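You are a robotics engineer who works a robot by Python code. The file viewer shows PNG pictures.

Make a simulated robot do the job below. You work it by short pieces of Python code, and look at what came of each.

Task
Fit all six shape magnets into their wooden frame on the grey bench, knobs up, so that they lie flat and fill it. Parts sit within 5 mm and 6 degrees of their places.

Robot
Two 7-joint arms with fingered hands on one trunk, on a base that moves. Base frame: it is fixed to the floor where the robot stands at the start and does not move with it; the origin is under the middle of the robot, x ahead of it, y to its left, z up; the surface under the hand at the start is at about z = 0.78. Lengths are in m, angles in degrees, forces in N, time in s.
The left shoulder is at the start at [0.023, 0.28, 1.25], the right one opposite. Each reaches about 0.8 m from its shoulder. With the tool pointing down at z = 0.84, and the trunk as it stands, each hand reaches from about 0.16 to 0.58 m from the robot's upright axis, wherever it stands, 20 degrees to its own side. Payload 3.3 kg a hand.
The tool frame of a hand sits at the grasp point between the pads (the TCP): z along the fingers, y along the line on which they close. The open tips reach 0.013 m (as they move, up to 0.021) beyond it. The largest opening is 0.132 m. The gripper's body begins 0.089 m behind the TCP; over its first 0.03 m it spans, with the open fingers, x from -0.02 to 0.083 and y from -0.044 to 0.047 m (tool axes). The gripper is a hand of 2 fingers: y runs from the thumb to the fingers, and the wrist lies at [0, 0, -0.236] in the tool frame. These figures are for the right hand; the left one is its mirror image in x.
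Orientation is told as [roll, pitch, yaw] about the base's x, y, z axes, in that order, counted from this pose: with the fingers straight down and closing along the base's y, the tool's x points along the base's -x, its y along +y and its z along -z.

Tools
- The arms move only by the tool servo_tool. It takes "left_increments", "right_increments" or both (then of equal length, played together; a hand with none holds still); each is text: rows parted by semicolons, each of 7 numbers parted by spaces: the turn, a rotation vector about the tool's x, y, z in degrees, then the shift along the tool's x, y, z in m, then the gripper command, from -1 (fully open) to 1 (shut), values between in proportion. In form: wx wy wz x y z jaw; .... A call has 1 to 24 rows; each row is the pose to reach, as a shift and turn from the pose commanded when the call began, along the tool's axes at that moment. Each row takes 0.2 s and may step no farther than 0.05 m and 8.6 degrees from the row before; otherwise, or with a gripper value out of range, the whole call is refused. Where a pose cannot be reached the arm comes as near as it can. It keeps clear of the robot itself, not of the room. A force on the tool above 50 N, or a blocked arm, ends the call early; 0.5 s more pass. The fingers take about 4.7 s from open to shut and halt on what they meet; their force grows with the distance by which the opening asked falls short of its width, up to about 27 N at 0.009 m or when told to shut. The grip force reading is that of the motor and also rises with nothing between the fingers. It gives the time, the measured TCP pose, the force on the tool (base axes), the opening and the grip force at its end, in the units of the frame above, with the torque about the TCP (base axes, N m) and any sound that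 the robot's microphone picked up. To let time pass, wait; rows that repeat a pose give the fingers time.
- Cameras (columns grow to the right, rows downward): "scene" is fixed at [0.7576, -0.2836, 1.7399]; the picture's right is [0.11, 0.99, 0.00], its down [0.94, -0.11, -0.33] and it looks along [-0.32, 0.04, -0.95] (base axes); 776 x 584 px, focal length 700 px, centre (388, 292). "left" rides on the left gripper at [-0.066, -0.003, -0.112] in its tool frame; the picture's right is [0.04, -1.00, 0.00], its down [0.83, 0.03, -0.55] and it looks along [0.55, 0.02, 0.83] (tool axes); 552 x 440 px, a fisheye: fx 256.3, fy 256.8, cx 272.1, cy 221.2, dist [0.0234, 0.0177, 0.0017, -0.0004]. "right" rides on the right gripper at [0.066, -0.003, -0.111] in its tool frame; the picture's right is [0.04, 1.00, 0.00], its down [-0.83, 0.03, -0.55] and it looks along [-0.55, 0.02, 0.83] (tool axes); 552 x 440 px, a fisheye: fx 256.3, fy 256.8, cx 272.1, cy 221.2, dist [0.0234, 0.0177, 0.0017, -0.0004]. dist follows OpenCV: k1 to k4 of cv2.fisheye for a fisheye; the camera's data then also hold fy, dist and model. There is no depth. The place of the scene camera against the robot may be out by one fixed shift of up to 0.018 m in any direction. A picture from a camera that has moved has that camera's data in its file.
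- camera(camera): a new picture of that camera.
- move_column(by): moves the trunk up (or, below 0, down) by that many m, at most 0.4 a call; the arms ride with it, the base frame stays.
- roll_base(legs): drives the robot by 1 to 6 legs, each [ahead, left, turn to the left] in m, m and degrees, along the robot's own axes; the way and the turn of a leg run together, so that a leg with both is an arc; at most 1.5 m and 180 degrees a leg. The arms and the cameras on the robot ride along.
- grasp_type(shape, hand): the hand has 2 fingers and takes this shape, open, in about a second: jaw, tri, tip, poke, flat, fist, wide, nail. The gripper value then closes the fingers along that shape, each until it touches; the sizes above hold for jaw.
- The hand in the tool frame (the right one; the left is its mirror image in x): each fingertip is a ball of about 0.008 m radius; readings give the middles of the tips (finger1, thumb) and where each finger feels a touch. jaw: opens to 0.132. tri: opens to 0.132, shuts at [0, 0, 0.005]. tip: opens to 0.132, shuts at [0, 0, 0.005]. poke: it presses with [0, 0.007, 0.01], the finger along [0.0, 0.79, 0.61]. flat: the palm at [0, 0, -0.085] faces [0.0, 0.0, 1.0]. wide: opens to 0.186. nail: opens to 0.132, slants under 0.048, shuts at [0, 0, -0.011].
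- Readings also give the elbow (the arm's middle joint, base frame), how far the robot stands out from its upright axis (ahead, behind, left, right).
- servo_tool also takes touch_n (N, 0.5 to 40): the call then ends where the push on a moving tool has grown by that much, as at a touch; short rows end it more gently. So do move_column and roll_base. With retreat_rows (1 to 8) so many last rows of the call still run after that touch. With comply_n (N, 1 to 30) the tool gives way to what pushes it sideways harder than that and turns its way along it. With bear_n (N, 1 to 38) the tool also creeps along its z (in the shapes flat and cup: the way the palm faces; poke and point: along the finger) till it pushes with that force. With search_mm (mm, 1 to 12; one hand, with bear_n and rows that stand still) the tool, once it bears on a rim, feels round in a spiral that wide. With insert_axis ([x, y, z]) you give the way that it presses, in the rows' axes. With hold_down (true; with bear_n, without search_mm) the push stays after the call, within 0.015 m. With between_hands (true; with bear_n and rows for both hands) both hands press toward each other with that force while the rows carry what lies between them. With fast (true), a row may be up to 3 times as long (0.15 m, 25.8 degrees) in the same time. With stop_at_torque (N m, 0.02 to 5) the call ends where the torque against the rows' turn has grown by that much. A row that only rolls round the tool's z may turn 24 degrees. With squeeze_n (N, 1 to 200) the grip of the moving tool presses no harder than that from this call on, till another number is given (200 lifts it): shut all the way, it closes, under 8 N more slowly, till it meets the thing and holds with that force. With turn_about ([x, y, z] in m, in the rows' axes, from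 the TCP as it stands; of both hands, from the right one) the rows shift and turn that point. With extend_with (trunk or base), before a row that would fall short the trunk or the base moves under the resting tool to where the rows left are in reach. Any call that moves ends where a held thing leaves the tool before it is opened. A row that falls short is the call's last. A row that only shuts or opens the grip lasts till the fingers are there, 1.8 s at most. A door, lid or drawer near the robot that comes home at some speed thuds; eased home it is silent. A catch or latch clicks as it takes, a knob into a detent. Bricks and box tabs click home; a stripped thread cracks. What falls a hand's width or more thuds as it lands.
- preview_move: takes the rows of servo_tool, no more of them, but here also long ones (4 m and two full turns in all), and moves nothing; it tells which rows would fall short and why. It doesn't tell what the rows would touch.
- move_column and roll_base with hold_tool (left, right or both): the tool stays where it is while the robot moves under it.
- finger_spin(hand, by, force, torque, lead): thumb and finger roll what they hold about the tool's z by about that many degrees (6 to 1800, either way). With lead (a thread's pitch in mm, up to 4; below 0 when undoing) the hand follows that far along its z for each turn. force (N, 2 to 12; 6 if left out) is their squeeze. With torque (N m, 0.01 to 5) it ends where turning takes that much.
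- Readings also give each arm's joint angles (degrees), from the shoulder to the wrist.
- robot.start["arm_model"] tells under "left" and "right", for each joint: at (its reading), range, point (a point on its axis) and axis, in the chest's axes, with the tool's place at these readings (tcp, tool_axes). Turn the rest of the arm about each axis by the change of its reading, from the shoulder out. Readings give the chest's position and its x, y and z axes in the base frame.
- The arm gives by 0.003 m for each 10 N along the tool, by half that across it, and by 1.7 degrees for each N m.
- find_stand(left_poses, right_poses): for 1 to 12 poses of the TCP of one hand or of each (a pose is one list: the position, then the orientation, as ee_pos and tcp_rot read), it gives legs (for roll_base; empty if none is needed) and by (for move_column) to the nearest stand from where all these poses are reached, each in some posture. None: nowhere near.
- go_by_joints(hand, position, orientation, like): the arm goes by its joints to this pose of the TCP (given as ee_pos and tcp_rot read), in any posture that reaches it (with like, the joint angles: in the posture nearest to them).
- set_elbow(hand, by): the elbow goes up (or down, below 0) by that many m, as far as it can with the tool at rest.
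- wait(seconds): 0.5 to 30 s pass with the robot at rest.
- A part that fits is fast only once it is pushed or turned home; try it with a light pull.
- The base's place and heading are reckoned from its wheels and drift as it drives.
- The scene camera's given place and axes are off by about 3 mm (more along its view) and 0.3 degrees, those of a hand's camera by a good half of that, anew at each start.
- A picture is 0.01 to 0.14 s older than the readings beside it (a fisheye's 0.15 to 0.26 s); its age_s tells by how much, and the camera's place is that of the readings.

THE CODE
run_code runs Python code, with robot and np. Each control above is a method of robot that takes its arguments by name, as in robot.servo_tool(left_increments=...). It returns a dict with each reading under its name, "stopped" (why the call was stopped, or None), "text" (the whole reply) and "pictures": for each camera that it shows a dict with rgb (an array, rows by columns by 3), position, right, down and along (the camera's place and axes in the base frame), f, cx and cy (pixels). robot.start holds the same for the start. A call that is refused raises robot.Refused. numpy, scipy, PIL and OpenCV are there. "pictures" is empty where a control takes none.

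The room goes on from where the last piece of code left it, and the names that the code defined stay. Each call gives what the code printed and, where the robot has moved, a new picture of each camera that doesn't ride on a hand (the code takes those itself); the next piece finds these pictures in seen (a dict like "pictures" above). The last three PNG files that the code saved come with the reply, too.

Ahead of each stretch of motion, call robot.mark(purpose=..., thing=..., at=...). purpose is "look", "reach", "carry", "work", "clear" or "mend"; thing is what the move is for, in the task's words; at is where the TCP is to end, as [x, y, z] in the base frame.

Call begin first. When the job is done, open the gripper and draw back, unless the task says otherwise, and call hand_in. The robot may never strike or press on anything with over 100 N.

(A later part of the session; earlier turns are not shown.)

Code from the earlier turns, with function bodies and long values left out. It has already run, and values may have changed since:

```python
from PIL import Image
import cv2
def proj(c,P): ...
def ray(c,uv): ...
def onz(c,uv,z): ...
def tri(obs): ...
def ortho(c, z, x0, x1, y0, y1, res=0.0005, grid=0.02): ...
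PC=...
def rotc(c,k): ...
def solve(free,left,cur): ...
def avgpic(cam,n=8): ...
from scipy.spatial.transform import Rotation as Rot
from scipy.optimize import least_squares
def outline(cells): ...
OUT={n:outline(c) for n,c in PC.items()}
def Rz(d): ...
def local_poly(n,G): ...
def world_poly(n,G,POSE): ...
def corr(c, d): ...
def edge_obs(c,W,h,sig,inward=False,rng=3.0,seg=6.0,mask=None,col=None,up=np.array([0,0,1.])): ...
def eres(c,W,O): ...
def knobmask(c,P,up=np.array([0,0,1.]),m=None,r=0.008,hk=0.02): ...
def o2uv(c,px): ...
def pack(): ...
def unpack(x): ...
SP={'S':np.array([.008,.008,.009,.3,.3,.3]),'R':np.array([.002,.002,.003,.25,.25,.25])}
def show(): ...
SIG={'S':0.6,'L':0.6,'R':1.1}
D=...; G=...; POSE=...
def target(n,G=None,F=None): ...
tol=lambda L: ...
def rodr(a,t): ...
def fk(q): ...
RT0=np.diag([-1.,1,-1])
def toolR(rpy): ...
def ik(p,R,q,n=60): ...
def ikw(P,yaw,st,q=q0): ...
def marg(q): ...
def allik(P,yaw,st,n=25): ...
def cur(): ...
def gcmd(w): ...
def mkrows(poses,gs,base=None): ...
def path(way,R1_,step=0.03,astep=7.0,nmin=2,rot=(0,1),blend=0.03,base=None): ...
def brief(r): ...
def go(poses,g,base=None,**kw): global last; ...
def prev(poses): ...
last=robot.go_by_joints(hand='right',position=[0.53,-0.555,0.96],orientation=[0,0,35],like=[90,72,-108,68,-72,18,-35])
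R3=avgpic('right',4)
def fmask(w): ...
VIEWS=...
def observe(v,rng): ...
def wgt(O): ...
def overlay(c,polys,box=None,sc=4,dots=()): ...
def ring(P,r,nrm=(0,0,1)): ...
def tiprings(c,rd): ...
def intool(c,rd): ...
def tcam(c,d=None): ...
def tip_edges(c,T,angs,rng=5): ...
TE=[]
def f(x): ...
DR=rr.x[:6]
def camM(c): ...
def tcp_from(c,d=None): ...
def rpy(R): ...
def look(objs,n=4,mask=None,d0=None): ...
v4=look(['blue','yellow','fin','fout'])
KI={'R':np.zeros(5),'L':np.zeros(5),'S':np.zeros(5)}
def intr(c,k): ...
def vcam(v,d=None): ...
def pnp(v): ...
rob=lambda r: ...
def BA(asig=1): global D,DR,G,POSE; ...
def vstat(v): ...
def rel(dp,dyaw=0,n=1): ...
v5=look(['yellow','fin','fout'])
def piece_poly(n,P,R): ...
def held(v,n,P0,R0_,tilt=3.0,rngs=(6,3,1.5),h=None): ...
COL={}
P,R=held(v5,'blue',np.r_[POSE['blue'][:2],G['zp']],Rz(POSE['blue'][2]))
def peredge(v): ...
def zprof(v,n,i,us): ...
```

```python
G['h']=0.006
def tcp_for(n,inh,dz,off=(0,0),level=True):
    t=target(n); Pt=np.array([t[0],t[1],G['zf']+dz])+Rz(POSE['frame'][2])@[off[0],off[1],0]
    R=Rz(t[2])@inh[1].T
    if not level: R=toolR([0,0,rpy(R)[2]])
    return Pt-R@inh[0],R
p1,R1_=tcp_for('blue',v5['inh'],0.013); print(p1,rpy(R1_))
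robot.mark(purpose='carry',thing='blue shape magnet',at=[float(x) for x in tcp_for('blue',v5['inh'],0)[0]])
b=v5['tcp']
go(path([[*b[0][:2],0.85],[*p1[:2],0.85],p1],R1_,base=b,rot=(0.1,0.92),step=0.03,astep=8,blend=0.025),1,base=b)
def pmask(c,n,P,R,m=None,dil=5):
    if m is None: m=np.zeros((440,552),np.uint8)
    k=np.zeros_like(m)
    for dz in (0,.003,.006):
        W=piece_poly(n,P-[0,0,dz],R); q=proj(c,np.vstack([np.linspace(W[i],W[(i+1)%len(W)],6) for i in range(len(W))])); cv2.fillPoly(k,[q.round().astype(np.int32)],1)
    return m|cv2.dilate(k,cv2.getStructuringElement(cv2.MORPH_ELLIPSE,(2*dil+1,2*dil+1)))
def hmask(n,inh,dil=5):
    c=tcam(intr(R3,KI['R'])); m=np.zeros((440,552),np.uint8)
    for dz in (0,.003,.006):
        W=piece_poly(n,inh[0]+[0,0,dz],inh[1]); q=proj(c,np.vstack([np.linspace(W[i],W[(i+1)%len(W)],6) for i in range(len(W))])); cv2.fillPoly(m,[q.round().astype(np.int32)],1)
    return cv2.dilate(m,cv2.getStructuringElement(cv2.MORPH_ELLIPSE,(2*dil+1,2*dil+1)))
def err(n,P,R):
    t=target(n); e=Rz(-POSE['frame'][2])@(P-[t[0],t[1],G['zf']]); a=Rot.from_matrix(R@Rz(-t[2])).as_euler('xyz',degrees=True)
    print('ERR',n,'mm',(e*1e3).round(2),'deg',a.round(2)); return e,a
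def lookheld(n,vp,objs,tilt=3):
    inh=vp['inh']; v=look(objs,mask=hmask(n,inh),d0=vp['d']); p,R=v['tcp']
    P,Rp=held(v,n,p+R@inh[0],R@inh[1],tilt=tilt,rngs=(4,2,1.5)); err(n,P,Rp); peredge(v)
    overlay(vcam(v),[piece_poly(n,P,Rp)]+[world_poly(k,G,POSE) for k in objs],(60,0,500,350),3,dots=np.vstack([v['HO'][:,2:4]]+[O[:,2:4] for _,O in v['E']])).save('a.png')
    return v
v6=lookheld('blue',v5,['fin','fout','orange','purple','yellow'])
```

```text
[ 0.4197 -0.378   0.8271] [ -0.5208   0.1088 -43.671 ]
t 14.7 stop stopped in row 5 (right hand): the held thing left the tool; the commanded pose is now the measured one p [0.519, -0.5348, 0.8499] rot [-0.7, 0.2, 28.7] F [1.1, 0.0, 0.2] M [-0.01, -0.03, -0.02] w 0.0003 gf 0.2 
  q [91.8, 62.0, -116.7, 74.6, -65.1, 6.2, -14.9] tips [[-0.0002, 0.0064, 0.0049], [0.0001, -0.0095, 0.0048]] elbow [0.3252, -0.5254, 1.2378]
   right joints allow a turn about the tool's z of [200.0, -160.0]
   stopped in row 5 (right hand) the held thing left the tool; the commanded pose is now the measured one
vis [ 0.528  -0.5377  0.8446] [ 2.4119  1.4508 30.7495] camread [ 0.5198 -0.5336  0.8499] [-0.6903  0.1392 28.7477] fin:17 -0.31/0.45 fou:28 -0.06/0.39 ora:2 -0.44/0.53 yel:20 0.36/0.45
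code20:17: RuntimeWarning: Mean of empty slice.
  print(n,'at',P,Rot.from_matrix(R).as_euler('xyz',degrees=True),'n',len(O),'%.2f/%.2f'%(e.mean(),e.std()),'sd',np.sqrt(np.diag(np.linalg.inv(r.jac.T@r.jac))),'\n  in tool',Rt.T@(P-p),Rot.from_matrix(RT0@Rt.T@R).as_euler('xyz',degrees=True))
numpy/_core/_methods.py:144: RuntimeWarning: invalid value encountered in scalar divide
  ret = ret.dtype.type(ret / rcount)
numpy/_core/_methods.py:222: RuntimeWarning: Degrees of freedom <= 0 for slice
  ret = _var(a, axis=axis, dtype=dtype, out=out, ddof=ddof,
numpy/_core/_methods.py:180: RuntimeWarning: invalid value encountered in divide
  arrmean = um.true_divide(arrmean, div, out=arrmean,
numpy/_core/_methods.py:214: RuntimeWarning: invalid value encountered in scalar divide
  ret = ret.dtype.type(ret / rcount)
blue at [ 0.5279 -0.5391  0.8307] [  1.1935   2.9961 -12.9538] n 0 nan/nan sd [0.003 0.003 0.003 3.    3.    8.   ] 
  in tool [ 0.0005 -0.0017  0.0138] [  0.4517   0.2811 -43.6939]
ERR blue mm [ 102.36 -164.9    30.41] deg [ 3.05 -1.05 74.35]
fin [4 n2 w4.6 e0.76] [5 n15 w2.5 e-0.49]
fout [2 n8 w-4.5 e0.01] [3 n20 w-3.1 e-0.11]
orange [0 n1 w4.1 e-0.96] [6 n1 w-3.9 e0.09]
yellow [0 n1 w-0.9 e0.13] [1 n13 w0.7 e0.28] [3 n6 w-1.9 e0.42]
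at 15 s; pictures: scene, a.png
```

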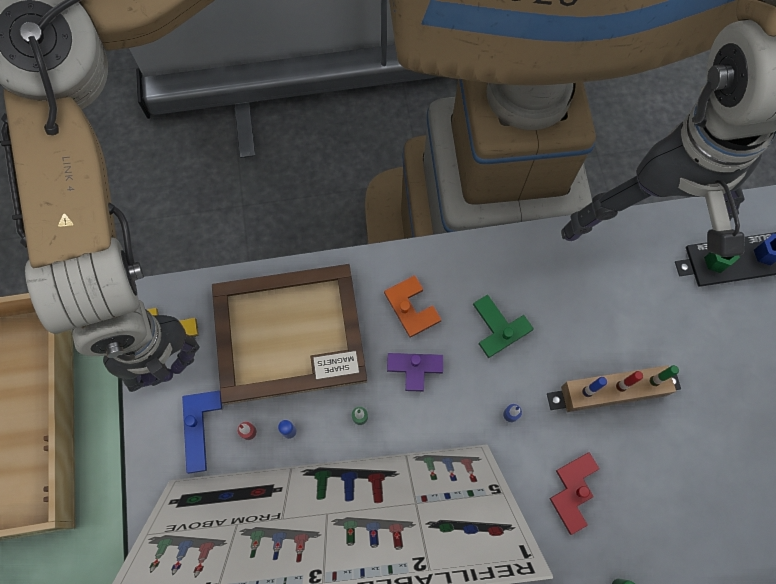

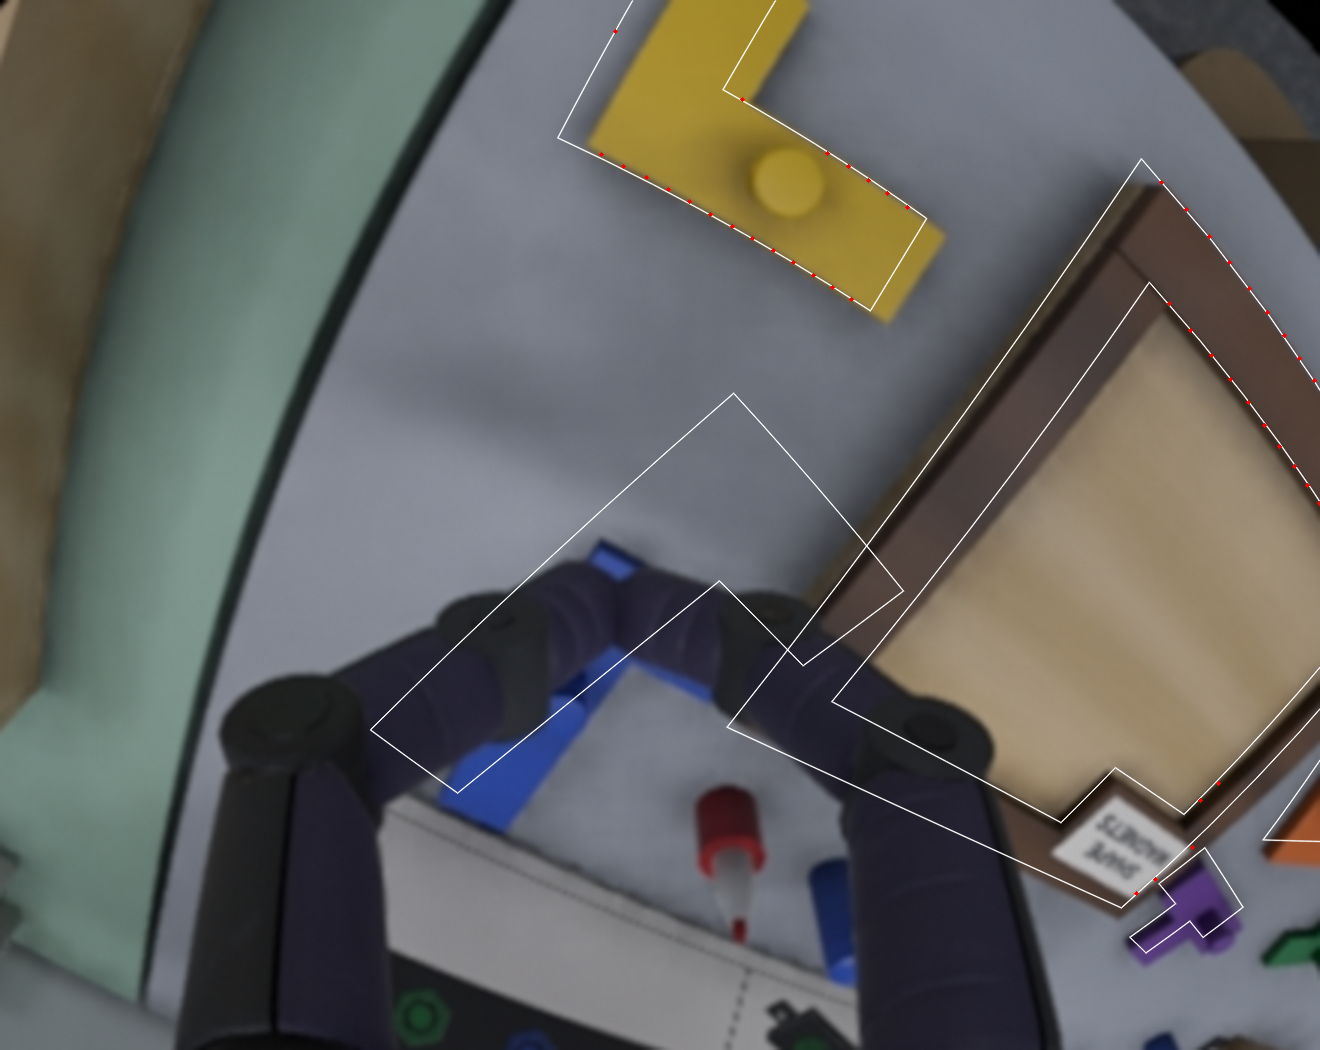

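```python
def fit2(v,n,rngs=(3,1.5)):
    key='frame' if n=='frame' else n; objs=['fin','fout'] if n=='frame' else [n]; old=list(POSE[key]); w=dict(v); w['objs']=objs
    for rng in rngs:
        observe(w,rng); c=vcam(w)
        def f(x):
            p=dict(POSE); p[key]=list(x)+old[3:]; return np.r_[np.concatenate([rob(eres(c,world_poly(k,G,p),O)*wgt(O)) for k,O in w['E']]),(x-old[:3])/[.01,.01,10]]
        POSE[key]=list(least_squares(f,POSE[key][:3],x_scale=[.001,.001,1]).x)+old[3:]
    print(n,np.array(POSE[key]),'change',np.array(POSE[key])-old,vstat(w)); new=POSE[key]; POSE[key]=old; return new
def scene(): return dict(c=avgpic('scene',4),k='S',w=None,d=np.zeros(6))
vs=scene(); print(onz(vcam(vs),(191,421),G['zp']+.016))
POSE['blue']=[*onz(vcam(vs),(191,421),G['zp']+.016)[:2],1]
POSE['blue']=fit2(vs,'blue',(4,3,1.5)); fit2(vs,'frame')
for v in VIEWS:
    v['objs']=[n for n in v['objs'] if n!='blue']; v['E']=[(n,O) for n,O in v['E'] if n!='blue']
a=overlay(vcam(vs),[world_poly(n,G,POSE) for n in('blue','fout','fin')],(130,330,330,520),4); b=overlay(vcam(VIEWS[0]),[],(130,330,330,520),4)
Image.fromarray(np.hstack([np.array(a),np.array(b)])).save('a.png')
Image.fromarray(np.clip(np.array(overlay(v6['c'],[],(190,160,350,260),9)).astype(float)*2.2,0,255).astype(np.uint8)).save('b.png')
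print(last['text'])
```

```text
[ 0.5815 -0.5229  0.8039]
blue [ 0.5806 -0.5249  2.1944] change [-0.001  -0.002   1.1944] blu:16 0.01/0.07
frame [ 0.4706 -0.3896  2.6745] change [-0.    0.    0.04] fin:45 0.00/0.11 fou:57 0.02/0.19
time: 14.7
left_ee_pos: [0.4942, -0.0022, 1.1138]
left_tcp_rot: [0.1, 0.1, -0.3]
left_wrist_force: [-0.6, -0.2, 0.7]
left_moment: [0.02, 0.01, -0.03]
left_gripper_width: 0.1318
left_grip_force: 0.1
left_shape: jaw
left_fingertips: [[0.0001, 0.0737, 0.0042], [0.0003, -0.0747, 0.0043]]
left_joint angles: [126.5, -11.4, -98.4, 75.8, -83.7, 37.6, -93.3]
left_elbow: [0.4021, 0.1944, 1.4075]
right_ee_pos: [0.519, -0.5348, 0.8499]
right_tcp_rot: [-0.7, 0.2, 28.7]
right_wrist_force: [1.1, 0.0, 0.2]
right_moment: [-0.01, -0.03, -0.02]
right_gripper_width: 0.0003
right_grip_force: 0.2
right_shape: jaw
right_fingertips: [[-0.0002, 0.0064, 0.0049], [0.0001, -0.0095, 0.0048]]
right_joint angles: [91.8, 62.0, -116.7, 74.6, -65.1, 6.2, -14.9]
right_elbow: [0.3252, -0.5254, 1.2378]
right joints allow a turn about the tool's z of: [200.0, -160.0]
trunk travel left (down, up): [-0.53, 0.231]
robot x, y, heading: [0.1494, -0.0012, -0.2]
stands out: [0.438, 0.283, 0.338, 0.595]
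chest position: [0.1552, -0.0029, 1.2476]
chest axes: [[0.9998, -0.0046, -0.017], [0.0046, 1.0, 0.0025], [0.017, -0.0026, 0.9999]]
stopped in row 5 (right hand): the held thing left the tool; the commanded pose is now the measured one
at 15 s; pictures: a.png, b.png
```

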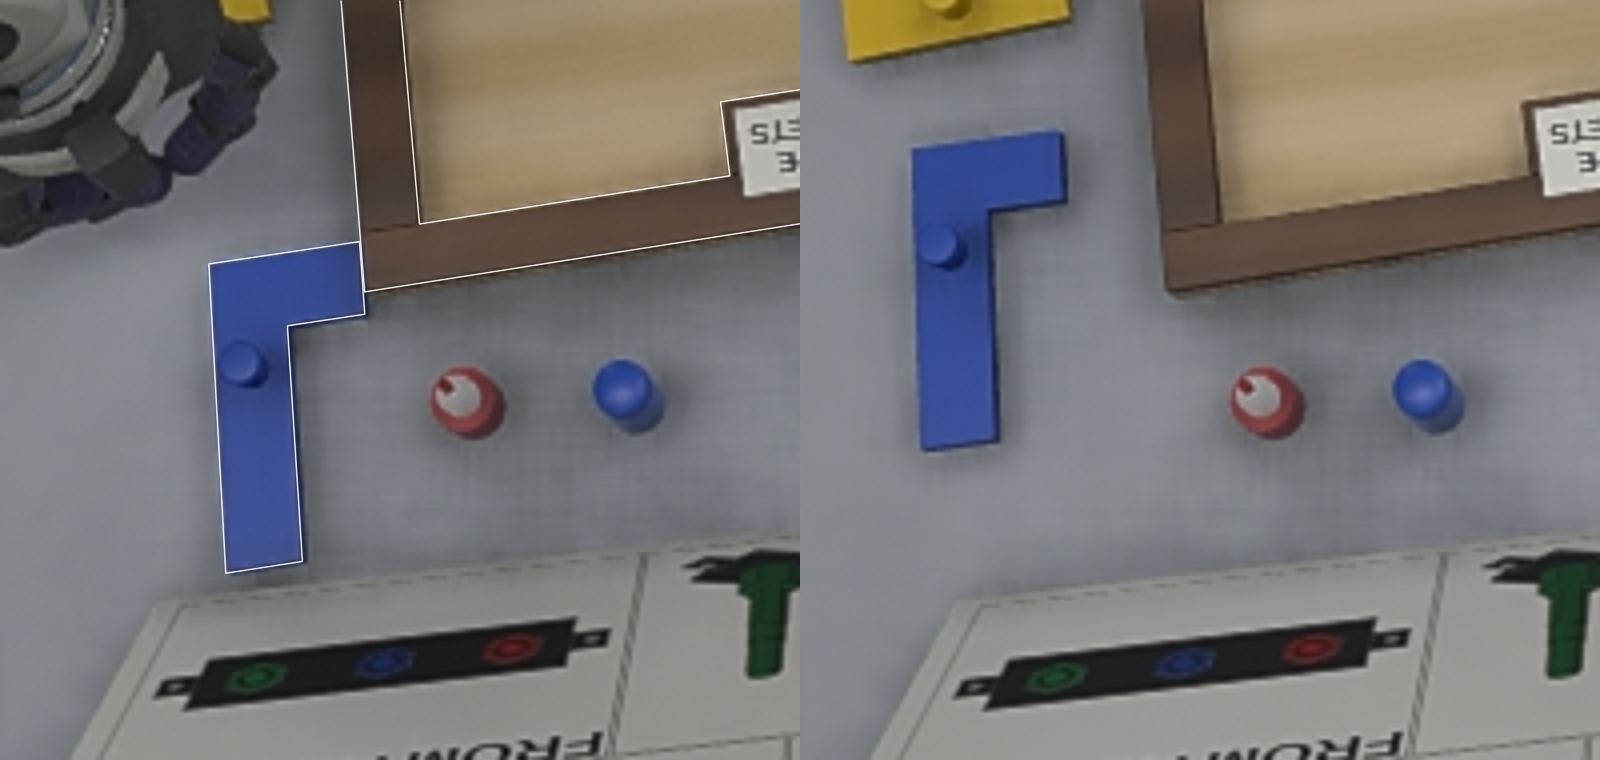

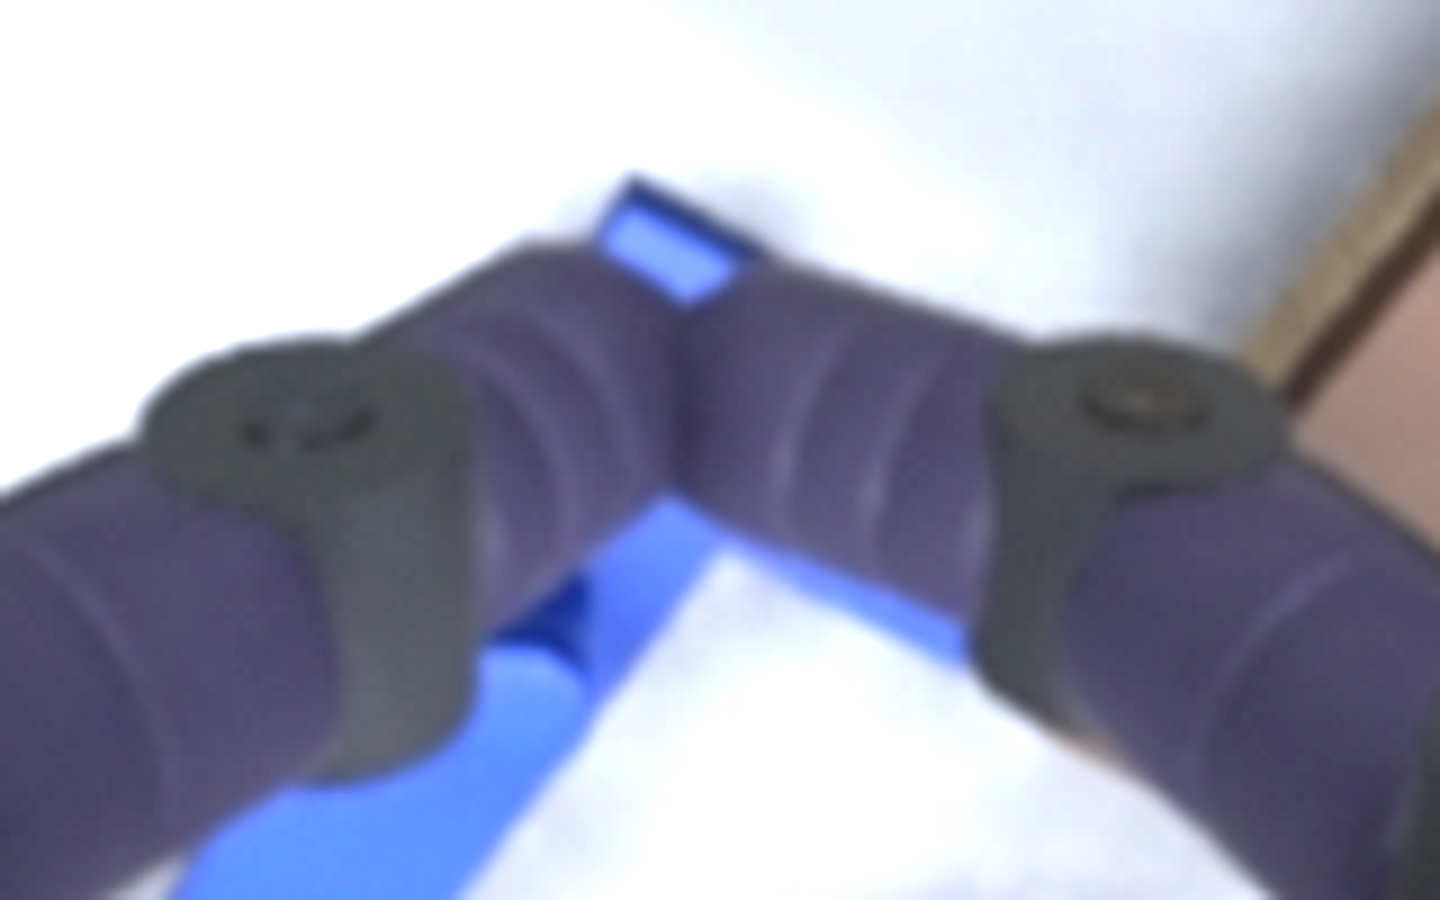

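```python
robot.mark(purpose='mend',thing='blue shape magnet',at=[0.5806,-0.525,0.803])
OFF=np.array([0.002,0,0.0008])   # model minus readings
def curm():
    p,R=cur(); return p+OFF,R
b=curm(); pb=path([[*POSE['blue'][:2],0.828]],toolR([0,0,137]),base=b,astep=8.3)
print(robot.preview_move(right_increments=mkrows(pb,[0]*len(pb),b))['text'])
go(pb,gcmd(0.028),base=b)
v7=look(['blue','yellow','fin','fout'],d0=np.zeros(6)); print(v7['d'])
p,R=v7['tcp']; print('knob base in tool',R.T@(np.r_[POSE['blue'][:2],G['zp']]-p))
overlay(vcam(v7),[world_poly(n,G,POSE) for n in v7['objs']],None,2).save('a.png')
```

```text
every row is in reach
right fingertips at the last pose, as now bent (base frame): [[0.574, -0.53, 0.822], [0.585, -0.518, 0.822]]
t 18.4 stop None p [0.5779, -0.5255, 0.8268] rot [-0.1, 0.1, 137.0] F [-0.2, 0.1, 0.6] M [-0.02, 0.01, 0.02] w 0.0281 gf 0.0 
  q [88.4, 44.8, -127.3, 51.1, -56.4, 21.6, -123.6] tips [[-0.0001, 0.0217, 0.0057], [0.0001, -0.022, 0.0051]] elbow [0.3941, -0.4674, 1.2213]
   right joints allow a turn about the tool's z of [340.0, -60.0]
vis [ 0.581  -0.5236  0.8277] [ -0.2374  -0.0382 136.4158] camread [ 0.5783 -0.5245  0.8261] [ -0.0219   0.0883 137.0828] blu:38 -0.06/0.22 yel:4 -0.04/0.07 fin:25 0.00/0.22 fou:21 0.30/0.16
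[-0.0012 -0.0006 -0.0022 -0.1169 -0.5526  0.4338]
knob base in tool [0.0006 0.0014 0.0398]
at 18 s; pictures: scene, a.png
```

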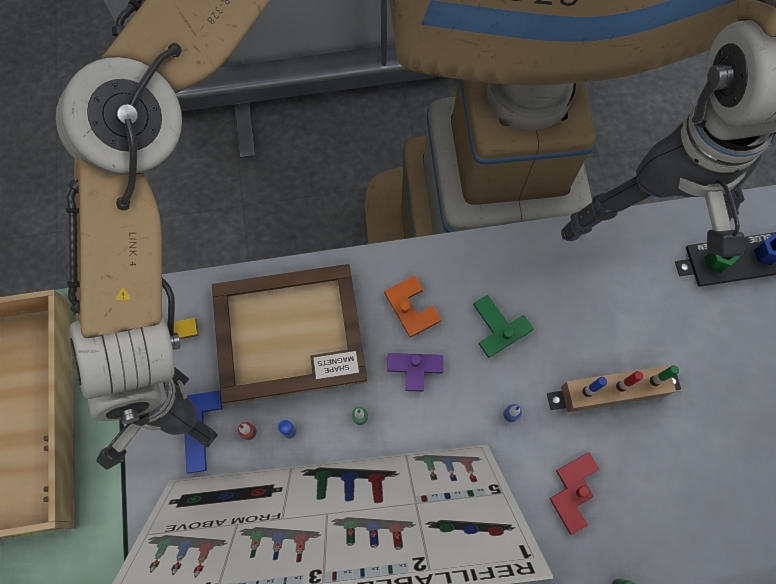

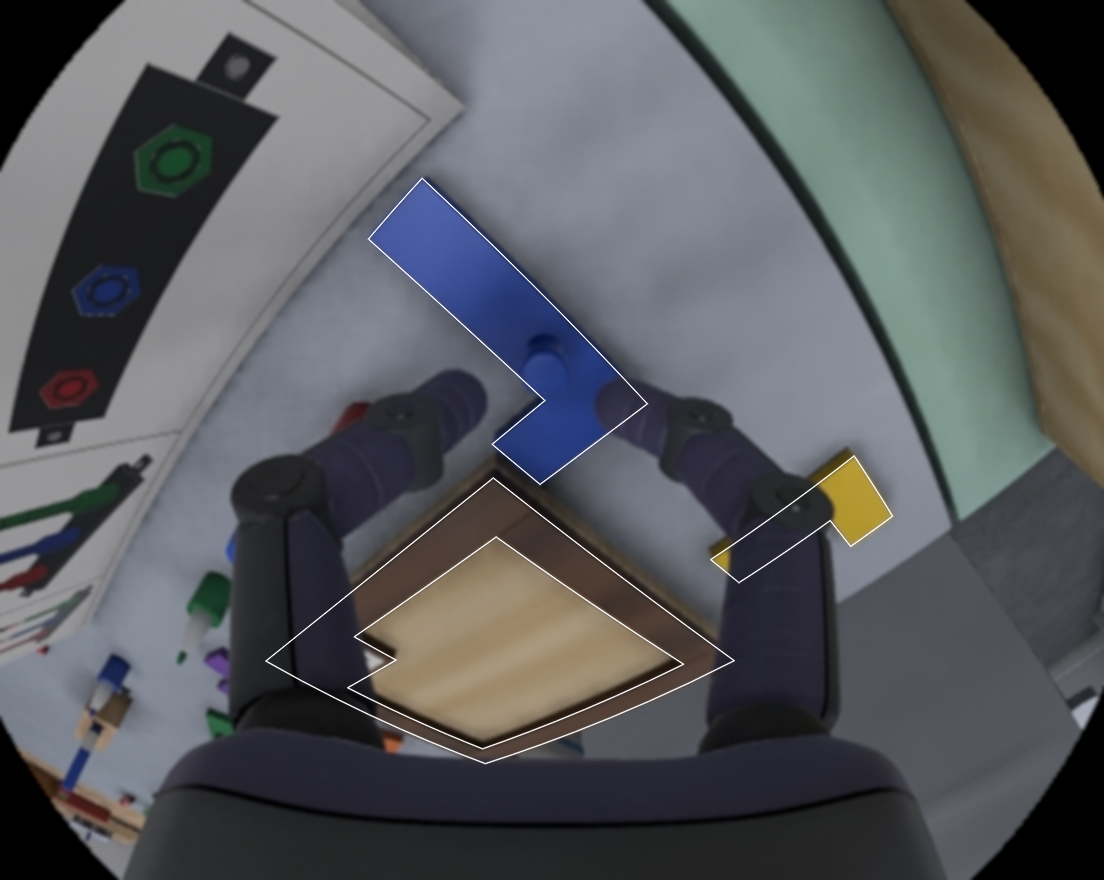

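```python
XG=0.001; ZG=0.0155
def grasp_pose(n,yaw):
    R=toolR([0,0,yaw]); return np.r_[POSE[n][:2],G['zp']]-R@[XG,-0.0007,ZG],R
b=v7['tcp']; p1,R1_=grasp_pose('blue',137)
go(path([p1],R1_,base=b,step=0.01,nmin=4),gcmd(0.022),base=b)
v8=look(['blue','yellow','fin','fout'],d0=v7['d'])
p,R=v8['tcp']; print('knob base in tool',R.T@(np.r_[POSE['blue'][:2],G['zp']]-p))
P,R=held(v8,'blue',np.r_[POSE['blue'][:2],G['zp']],Rz(POSE['blue'][2]),tilt=.1)
def closeup(v,name='b.png'): Image.fromarray(np.clip(np.array(overlay(v['c'],[],(190,150,350,250),8)).astype(float)*2.0,0,255).astype(np.uint8)).save(name)
closeup(v8)
```

```text
t 19.9 stop None p [0.5775, -0.5258, 0.8044] rot [0.3, 0.2, 137.5] F [-1.0, 0.4, 0.3] M [-0.03, -0.03, 0.03] w 0.0216 gf 0.1 
  q [84.0, 42.4, -127.9, 46.5, -53.3, 23.1, -124.0] tips [[0.0002, 0.0191, 0.0046], [0.0, -0.0185, 0.0051]] elbow [0.3956, -0.4605, 1.2026]
   right joints allow a turn about the tool's z of [350.0, -60.0]
vis [ 0.5786 -0.525   0.8028] [  0.2267  -0.2191 137.4298] camread [ 0.577  -0.5264  0.8023] [  0.2943   0.1327 137.5474] blu:39 -0.05/0.22 yel:5 -0.00/0.11 fin:18 0.06/0.18 fou:17 0.31/0.15
knob base in tool [ 0.0014 -0.0014  0.0149]
blue at [ 0.5806 -0.5249  0.788 ] [0.0415 0.0096 2.1151] n 54 -0.02/0.26 sd [0.0001 0.0001 0.0002 0.0975 0.0976 0.1142] 
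  in tool [ 0.0015 -0.0015  0.0148] [   0.0486   -0.3057 -135.3152]
at 20 s; pictures: scene, b.png
```

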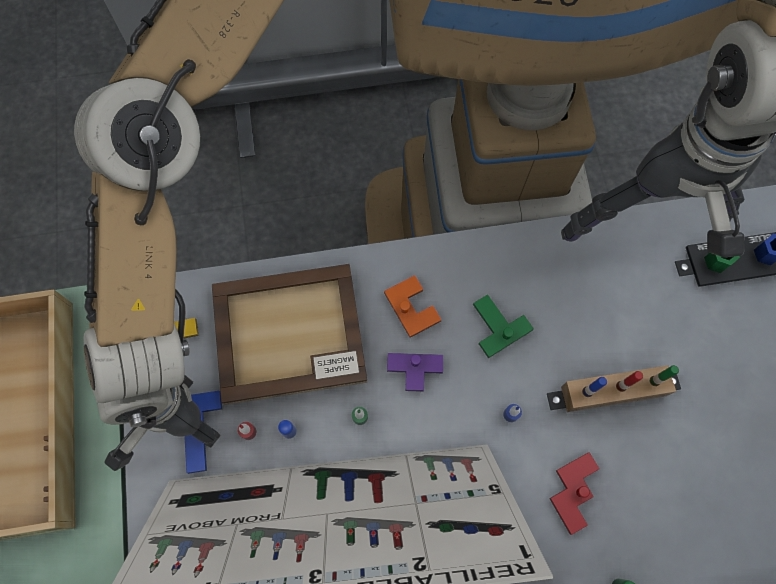

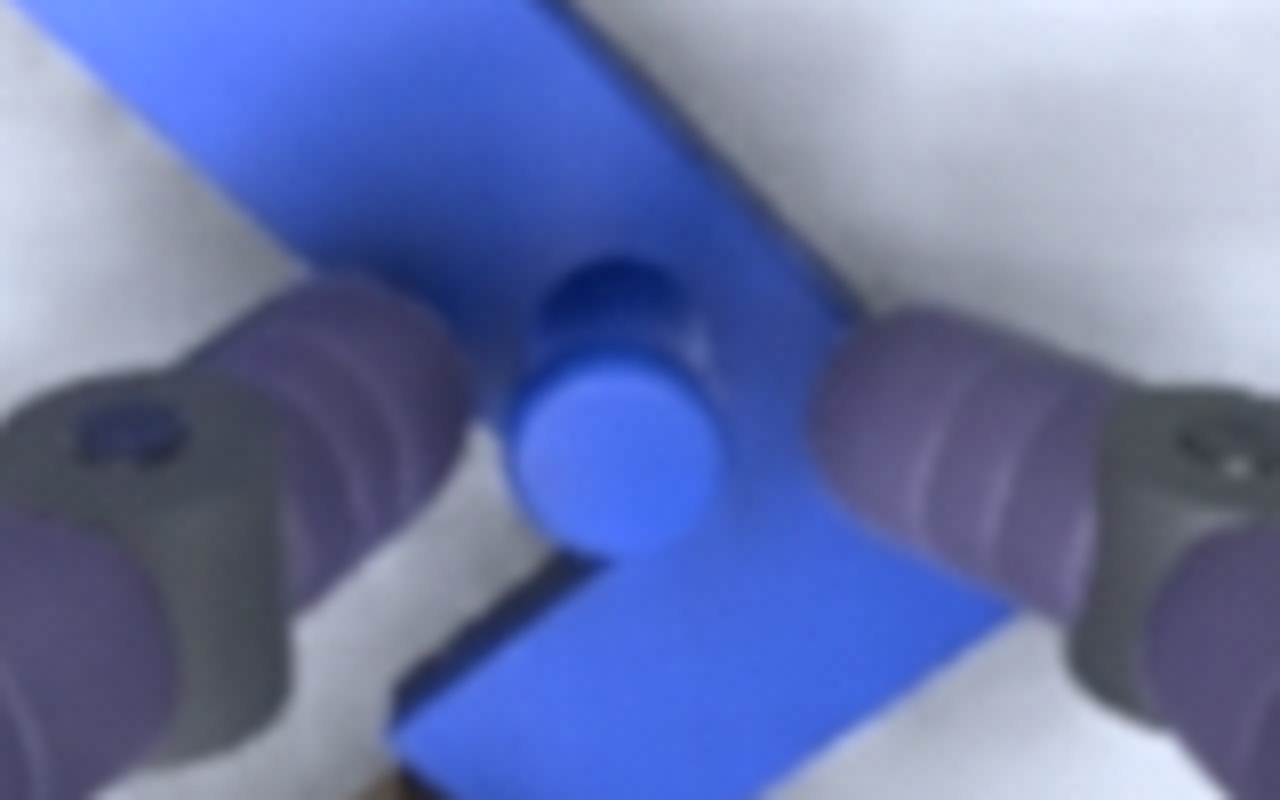

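```python
go(rel([0,0,0]),1,squeeze_n=4)
def inhand(n,inh,tilt=3,rngs=(4,2,1.5)):
    # the held piece alone, against the camera's reckoned pose
    v=dict(c=avgpic('right',4),k='R',w=last['right_gripper_width'],d=np.zeros(6),objs=[],E=[]); v['tcp']=p,R=tcp_from(vcam(v))
    held(v,n,p+R@inh[0],R@inh[1],tilt=tilt,rngs=rngs); return v
v9=inhand('blue',v8['inh'],tilt=.1); closeup(v9)
```

```text
t 21.0 stop None p [0.5774, -0.5259, 0.8043] rot [0.3, 0.2, 137.5] F [-0.2, 0.6, 0.3] M [0.03, -0.03, -0.01] w 0.0083 gf 4.1 
  q [84.0, 42.5, -127.9, 46.6, -53.3, 23.1, -124.0] tips [[-0.0005, 0.0124, 0.0045], [-0.0003, -0.0119, 0.0048]] elbow [0.3956, -0.4605, 1.2026]
   left_mean force [0.06, -0.11, -0.23]
   right_mean force [0.06, 0.08, 0.61]
   right_touch [[0.0001, 0.0062, 0.0049], [0.0003, -0.0084, 0.0057]]
   right joints allow a turn about the tool's z of [350.0, -60.0]
blue at [ 0.5775 -0.5278  0.787 ] [-0.2087 -0.1851  2.0416] n 51 -0.03/0.28 sd [0.0001 0.0001 0.0002 0.0982 0.0977 0.1189] 
  in tool [0.0014 0.0004 0.0151] [   0.0814   -0.3009 -135.5027]
at 21 s; pictures: scene, b.png
```

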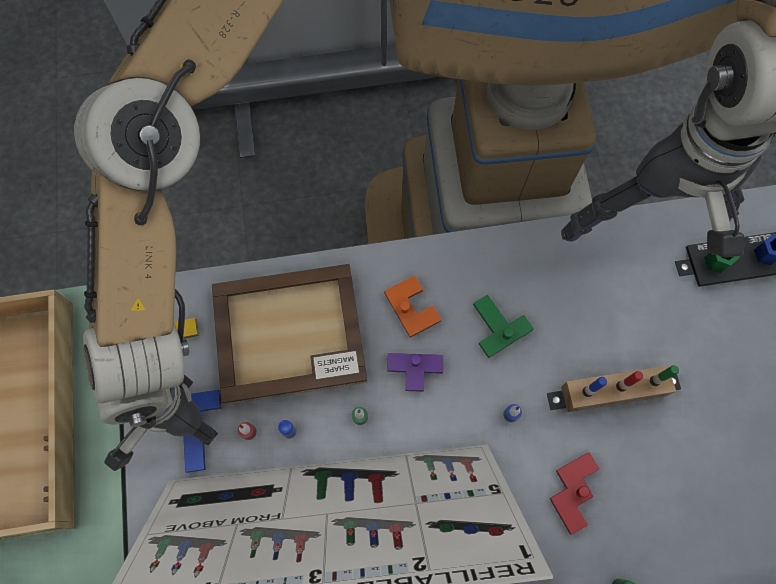

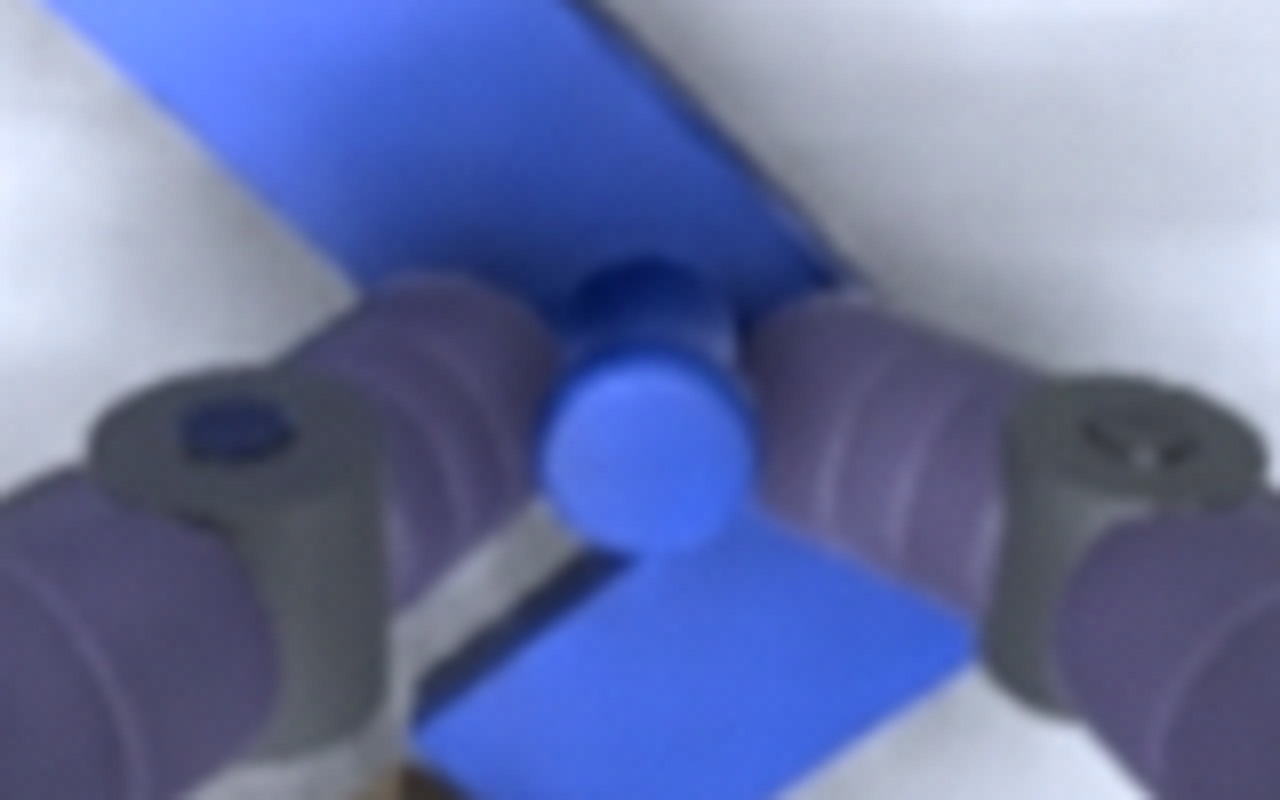

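```python
robot.mark(purpose='carry',thing='blue shape magnet',at=[0.4197,-0.378,0.815])
go(rel([0,-0.001,0.014],n=3),1)
v10=inhand('blue',v9['inh'],tilt=3); closeup(v10)
v9b=dict(v9); p,R=v9['tcp']; held(v9b,'blue',p+R@v9['inh'][0],R@v9['inh'][1],tilt=3)
```

```text
t 22.1 stop None p [0.5758, -0.5276, 0.8176] rot [0.3, 0.2, 137.5] F [0.6, 1.0, 0.7] M [0.02, -0.02, 0.01] w 0.0071 gf 4.3 
  q [86.8, 44.2, -127.6, 49.9, -55.3, 21.8, -124.0] tips [[-0.0005, 0.0124, 0.0045], [-0.0003, -0.0119, 0.0048]] elbow [0.3925, -0.4702, 1.2164]
   right_touch [[0.0, 0.0053, 0.0047], [-0.0001, -0.007, 0.0039]]
   right joints allow a turn about the tool's z of [340.0, -60.0]
blue at [ 0.576  -0.5275  0.8012] [0.5187 1.2276 2.5754] n 44 0.08/0.18 sd [0.0002 0.0001 0.0003 0.5533 0.4709 0.2133] 
  in tool [0.0015 0.0004 0.0155] [   0.7697    0.9801 -135.0286]
blue at [ 0.5775 -0.5277  0.7865] [ 0.752  -0.0386  2.208 ] n 51 -0.02/0.23 sd [0.0002 0.0001 0.0004 0.5285 0.4558 0.2184] 
  in tool [0.0013 0.0004 0.0157] [   1.0418   -0.1552 -135.3356]
at 22 s; pictures: scene, b.png
```

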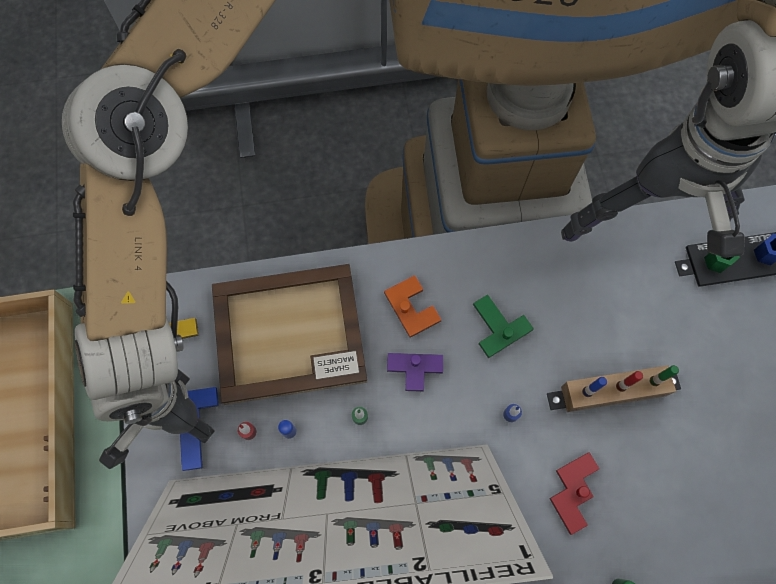

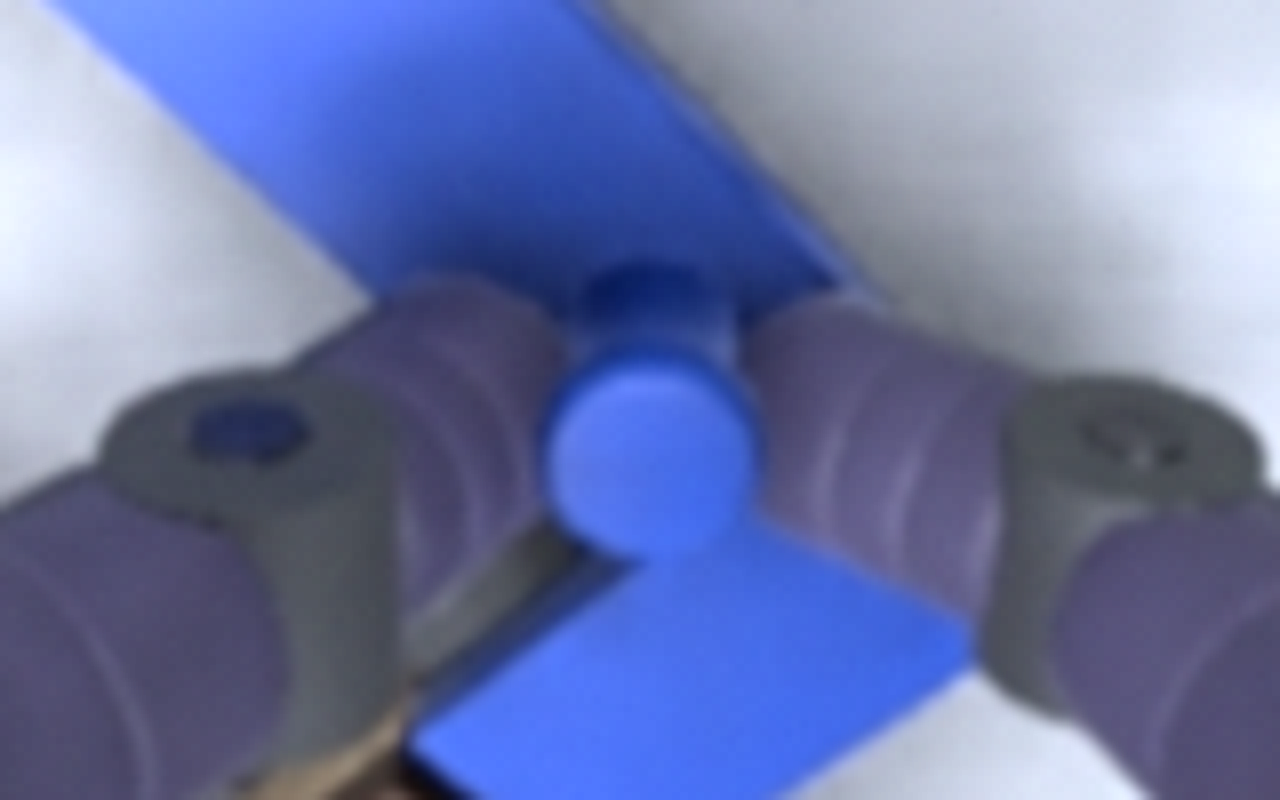

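```python
b=curm()
go(path([[b[0][0],b[0][1],0.834],[0.515,-0.50,0.834]],toolR([0,0,115]),base=b,rot=(0.15,1),step=0.02,blend=0.012),1)
v11=inhand('blue',v10['inh'],tilt=3); closeup(v11)
```

```text
t 24.7 stop None p [0.5157, -0.4997, 0.8333] rot [0.3, -0.3, 115.2] F [-0.3, -0.4, -0.6] M [0.01, 0.04, 0.03] w 0.0071 gf 3.5 
  q [90.2, 60.2, -117.7, 80.0, -62.2, 4.5, -94.4] tips [[-0.0005, 0.0124, 0.0045], [-0.0003, -0.0119, 0.0048]] elbow [0.3345, -0.5205, 1.2328]
   right_touch [[-0.0006, 0.006, 0.0052], [-0.0003, -0.0074, 0.0042]]
   right joints allow a turn about the tool's z of [280.0, -80.0]
blue at [ 0.5169 -0.5007  0.8188] [  0.0552   0.6797 -20.0408] n 46 0.01/0.14 sd [0.0001 0.0001 0.0004 0.562  0.4514 0.2212] 
  in tool [0.0015 0.0005 0.0152] [  -0.0919    0.4729 -135.1442]
at 25 s; pictures: scene, b.png
```

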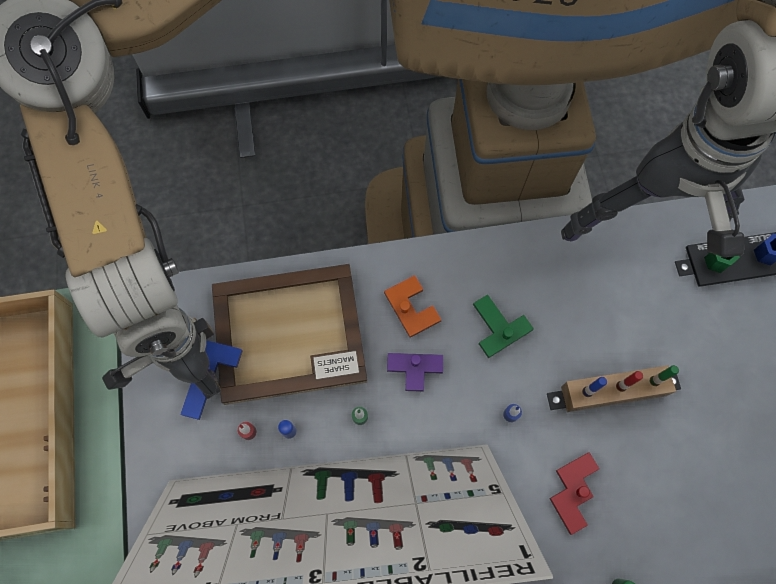

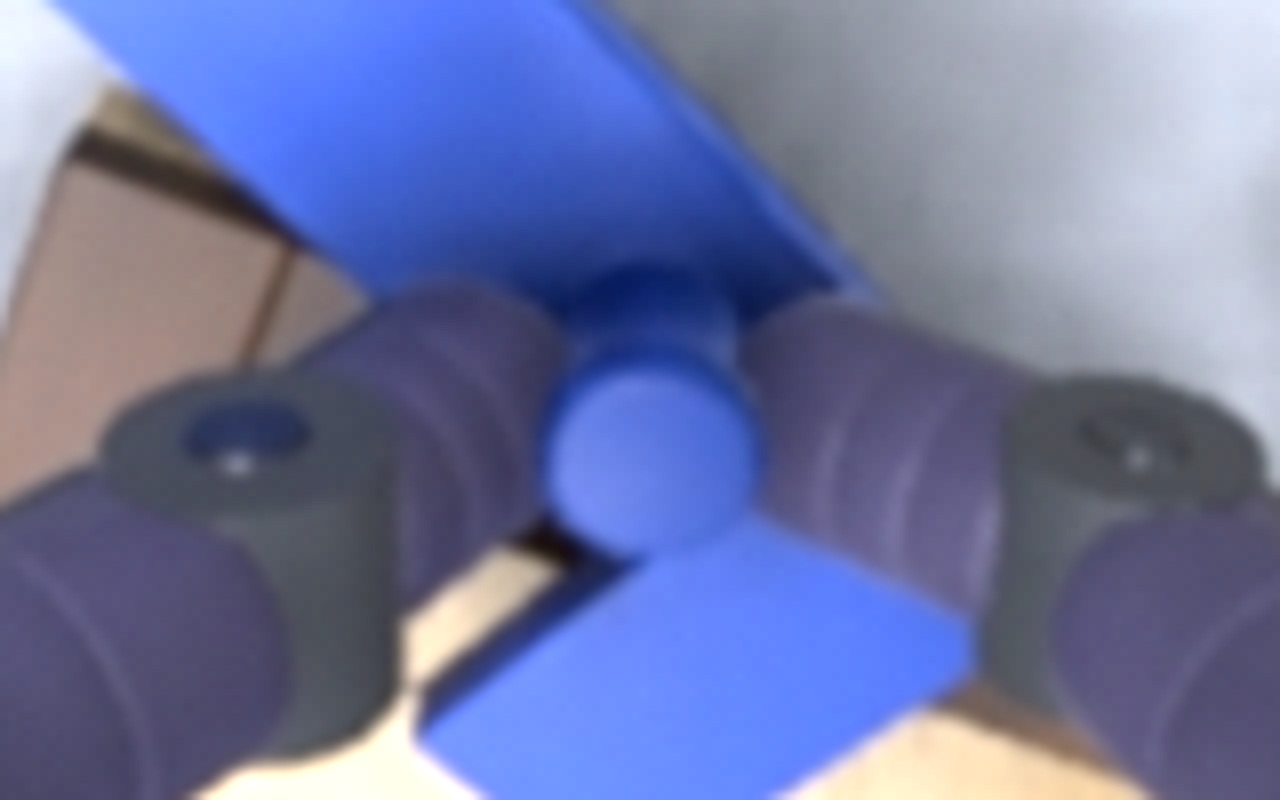

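```python
p1,R1_=tcp_for('blue',v11['inh'],0.010,level=False); print(p1,rpy(R1_))
b=curm()
go(path([[*p1[:2],0.834],p1],R1_,base=b,rot=(0,0.95),step=0.02,blend=0.02),1)
v11['d']=np.zeros(6)
v12=lookheld('blue',v11,['fin','fout','orange','purple'],tilt=1)
```

```text
[ 0.4195 -0.3783  0.8255] [ 0.      0.     47.7774]
t 27.7 stop None p [0.4197, -0.3767, 0.8256] rot [0.0, -0.2, 47.5] F [0.0, -0.7, -0.5] M [0.01, -0.03, 0.0] w 0.0071 gf 4.2 
  q [79.7, 64.2, -107.4, 119.3, -67.7, -17.5, 4.5] tips [[-0.0005, 0.0124, 0.0045], [-0.0003, -0.0119, 0.0048]] elbow [0.3164, -0.5308, 1.2128]
   right_touch [[0.0005, 0.0056, 0.0049], [-0.0001, -0.0075, 0.0038]]
   right joints allow a turn about the tool's z of [170.0, -180.0]
vis [ 0.4212 -0.3765  0.8284] [-0.0209 -0.0373 47.4972] camread [ 0.4199 -0.3775  0.8256] [ 0.041  -0.1469 47.5688] fin:45 0.11/0.22 fou:69 0.04/0.16 ora:5 0.08/0.15 pur:6 -0.16/0.43
blue at [ 0.4196 -0.3773  0.8132] [  0.147    0.5757 -87.4668] n 50 0.03/0.30 sd [0.0001 0.0001 0.0003 0.4232 0.4778 0.2082] 
  in tool [0.0016 0.0006 0.0153] [   0.1058    0.5642 -134.9643]
ERR blue mm [ 1.64  1.71 12.84] deg [ 0.58 -0.12 -0.1 ]
fin [0 n21 w2.8 e0.27] [1 n4 w5.7 e0.17] [3 n6 w4.9 e-0.40] [4 n11 w4.7 e0.04] [5 n3 w-2.2 e0.20]
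fout [0 n27 w-3.8 e0.05] [1 n12 w-5.3 e-0.05] [2 n17 w-4.7 e0.02] [3 n13 w0.6 e0.15]
orange [0 n3 w4.0 e0.16] [1 n2 w-4.2 e-0.07]
purple [0 n1 w4.4 e0.12] [1 n1 w-3.6 e-1.08] [2 n1 w4.2 e0.13] [3 n1 w-3.6 e-0.14] [7 n2 w3.1 e-0.00]
at 28 s; pictures: scene, a.png
```

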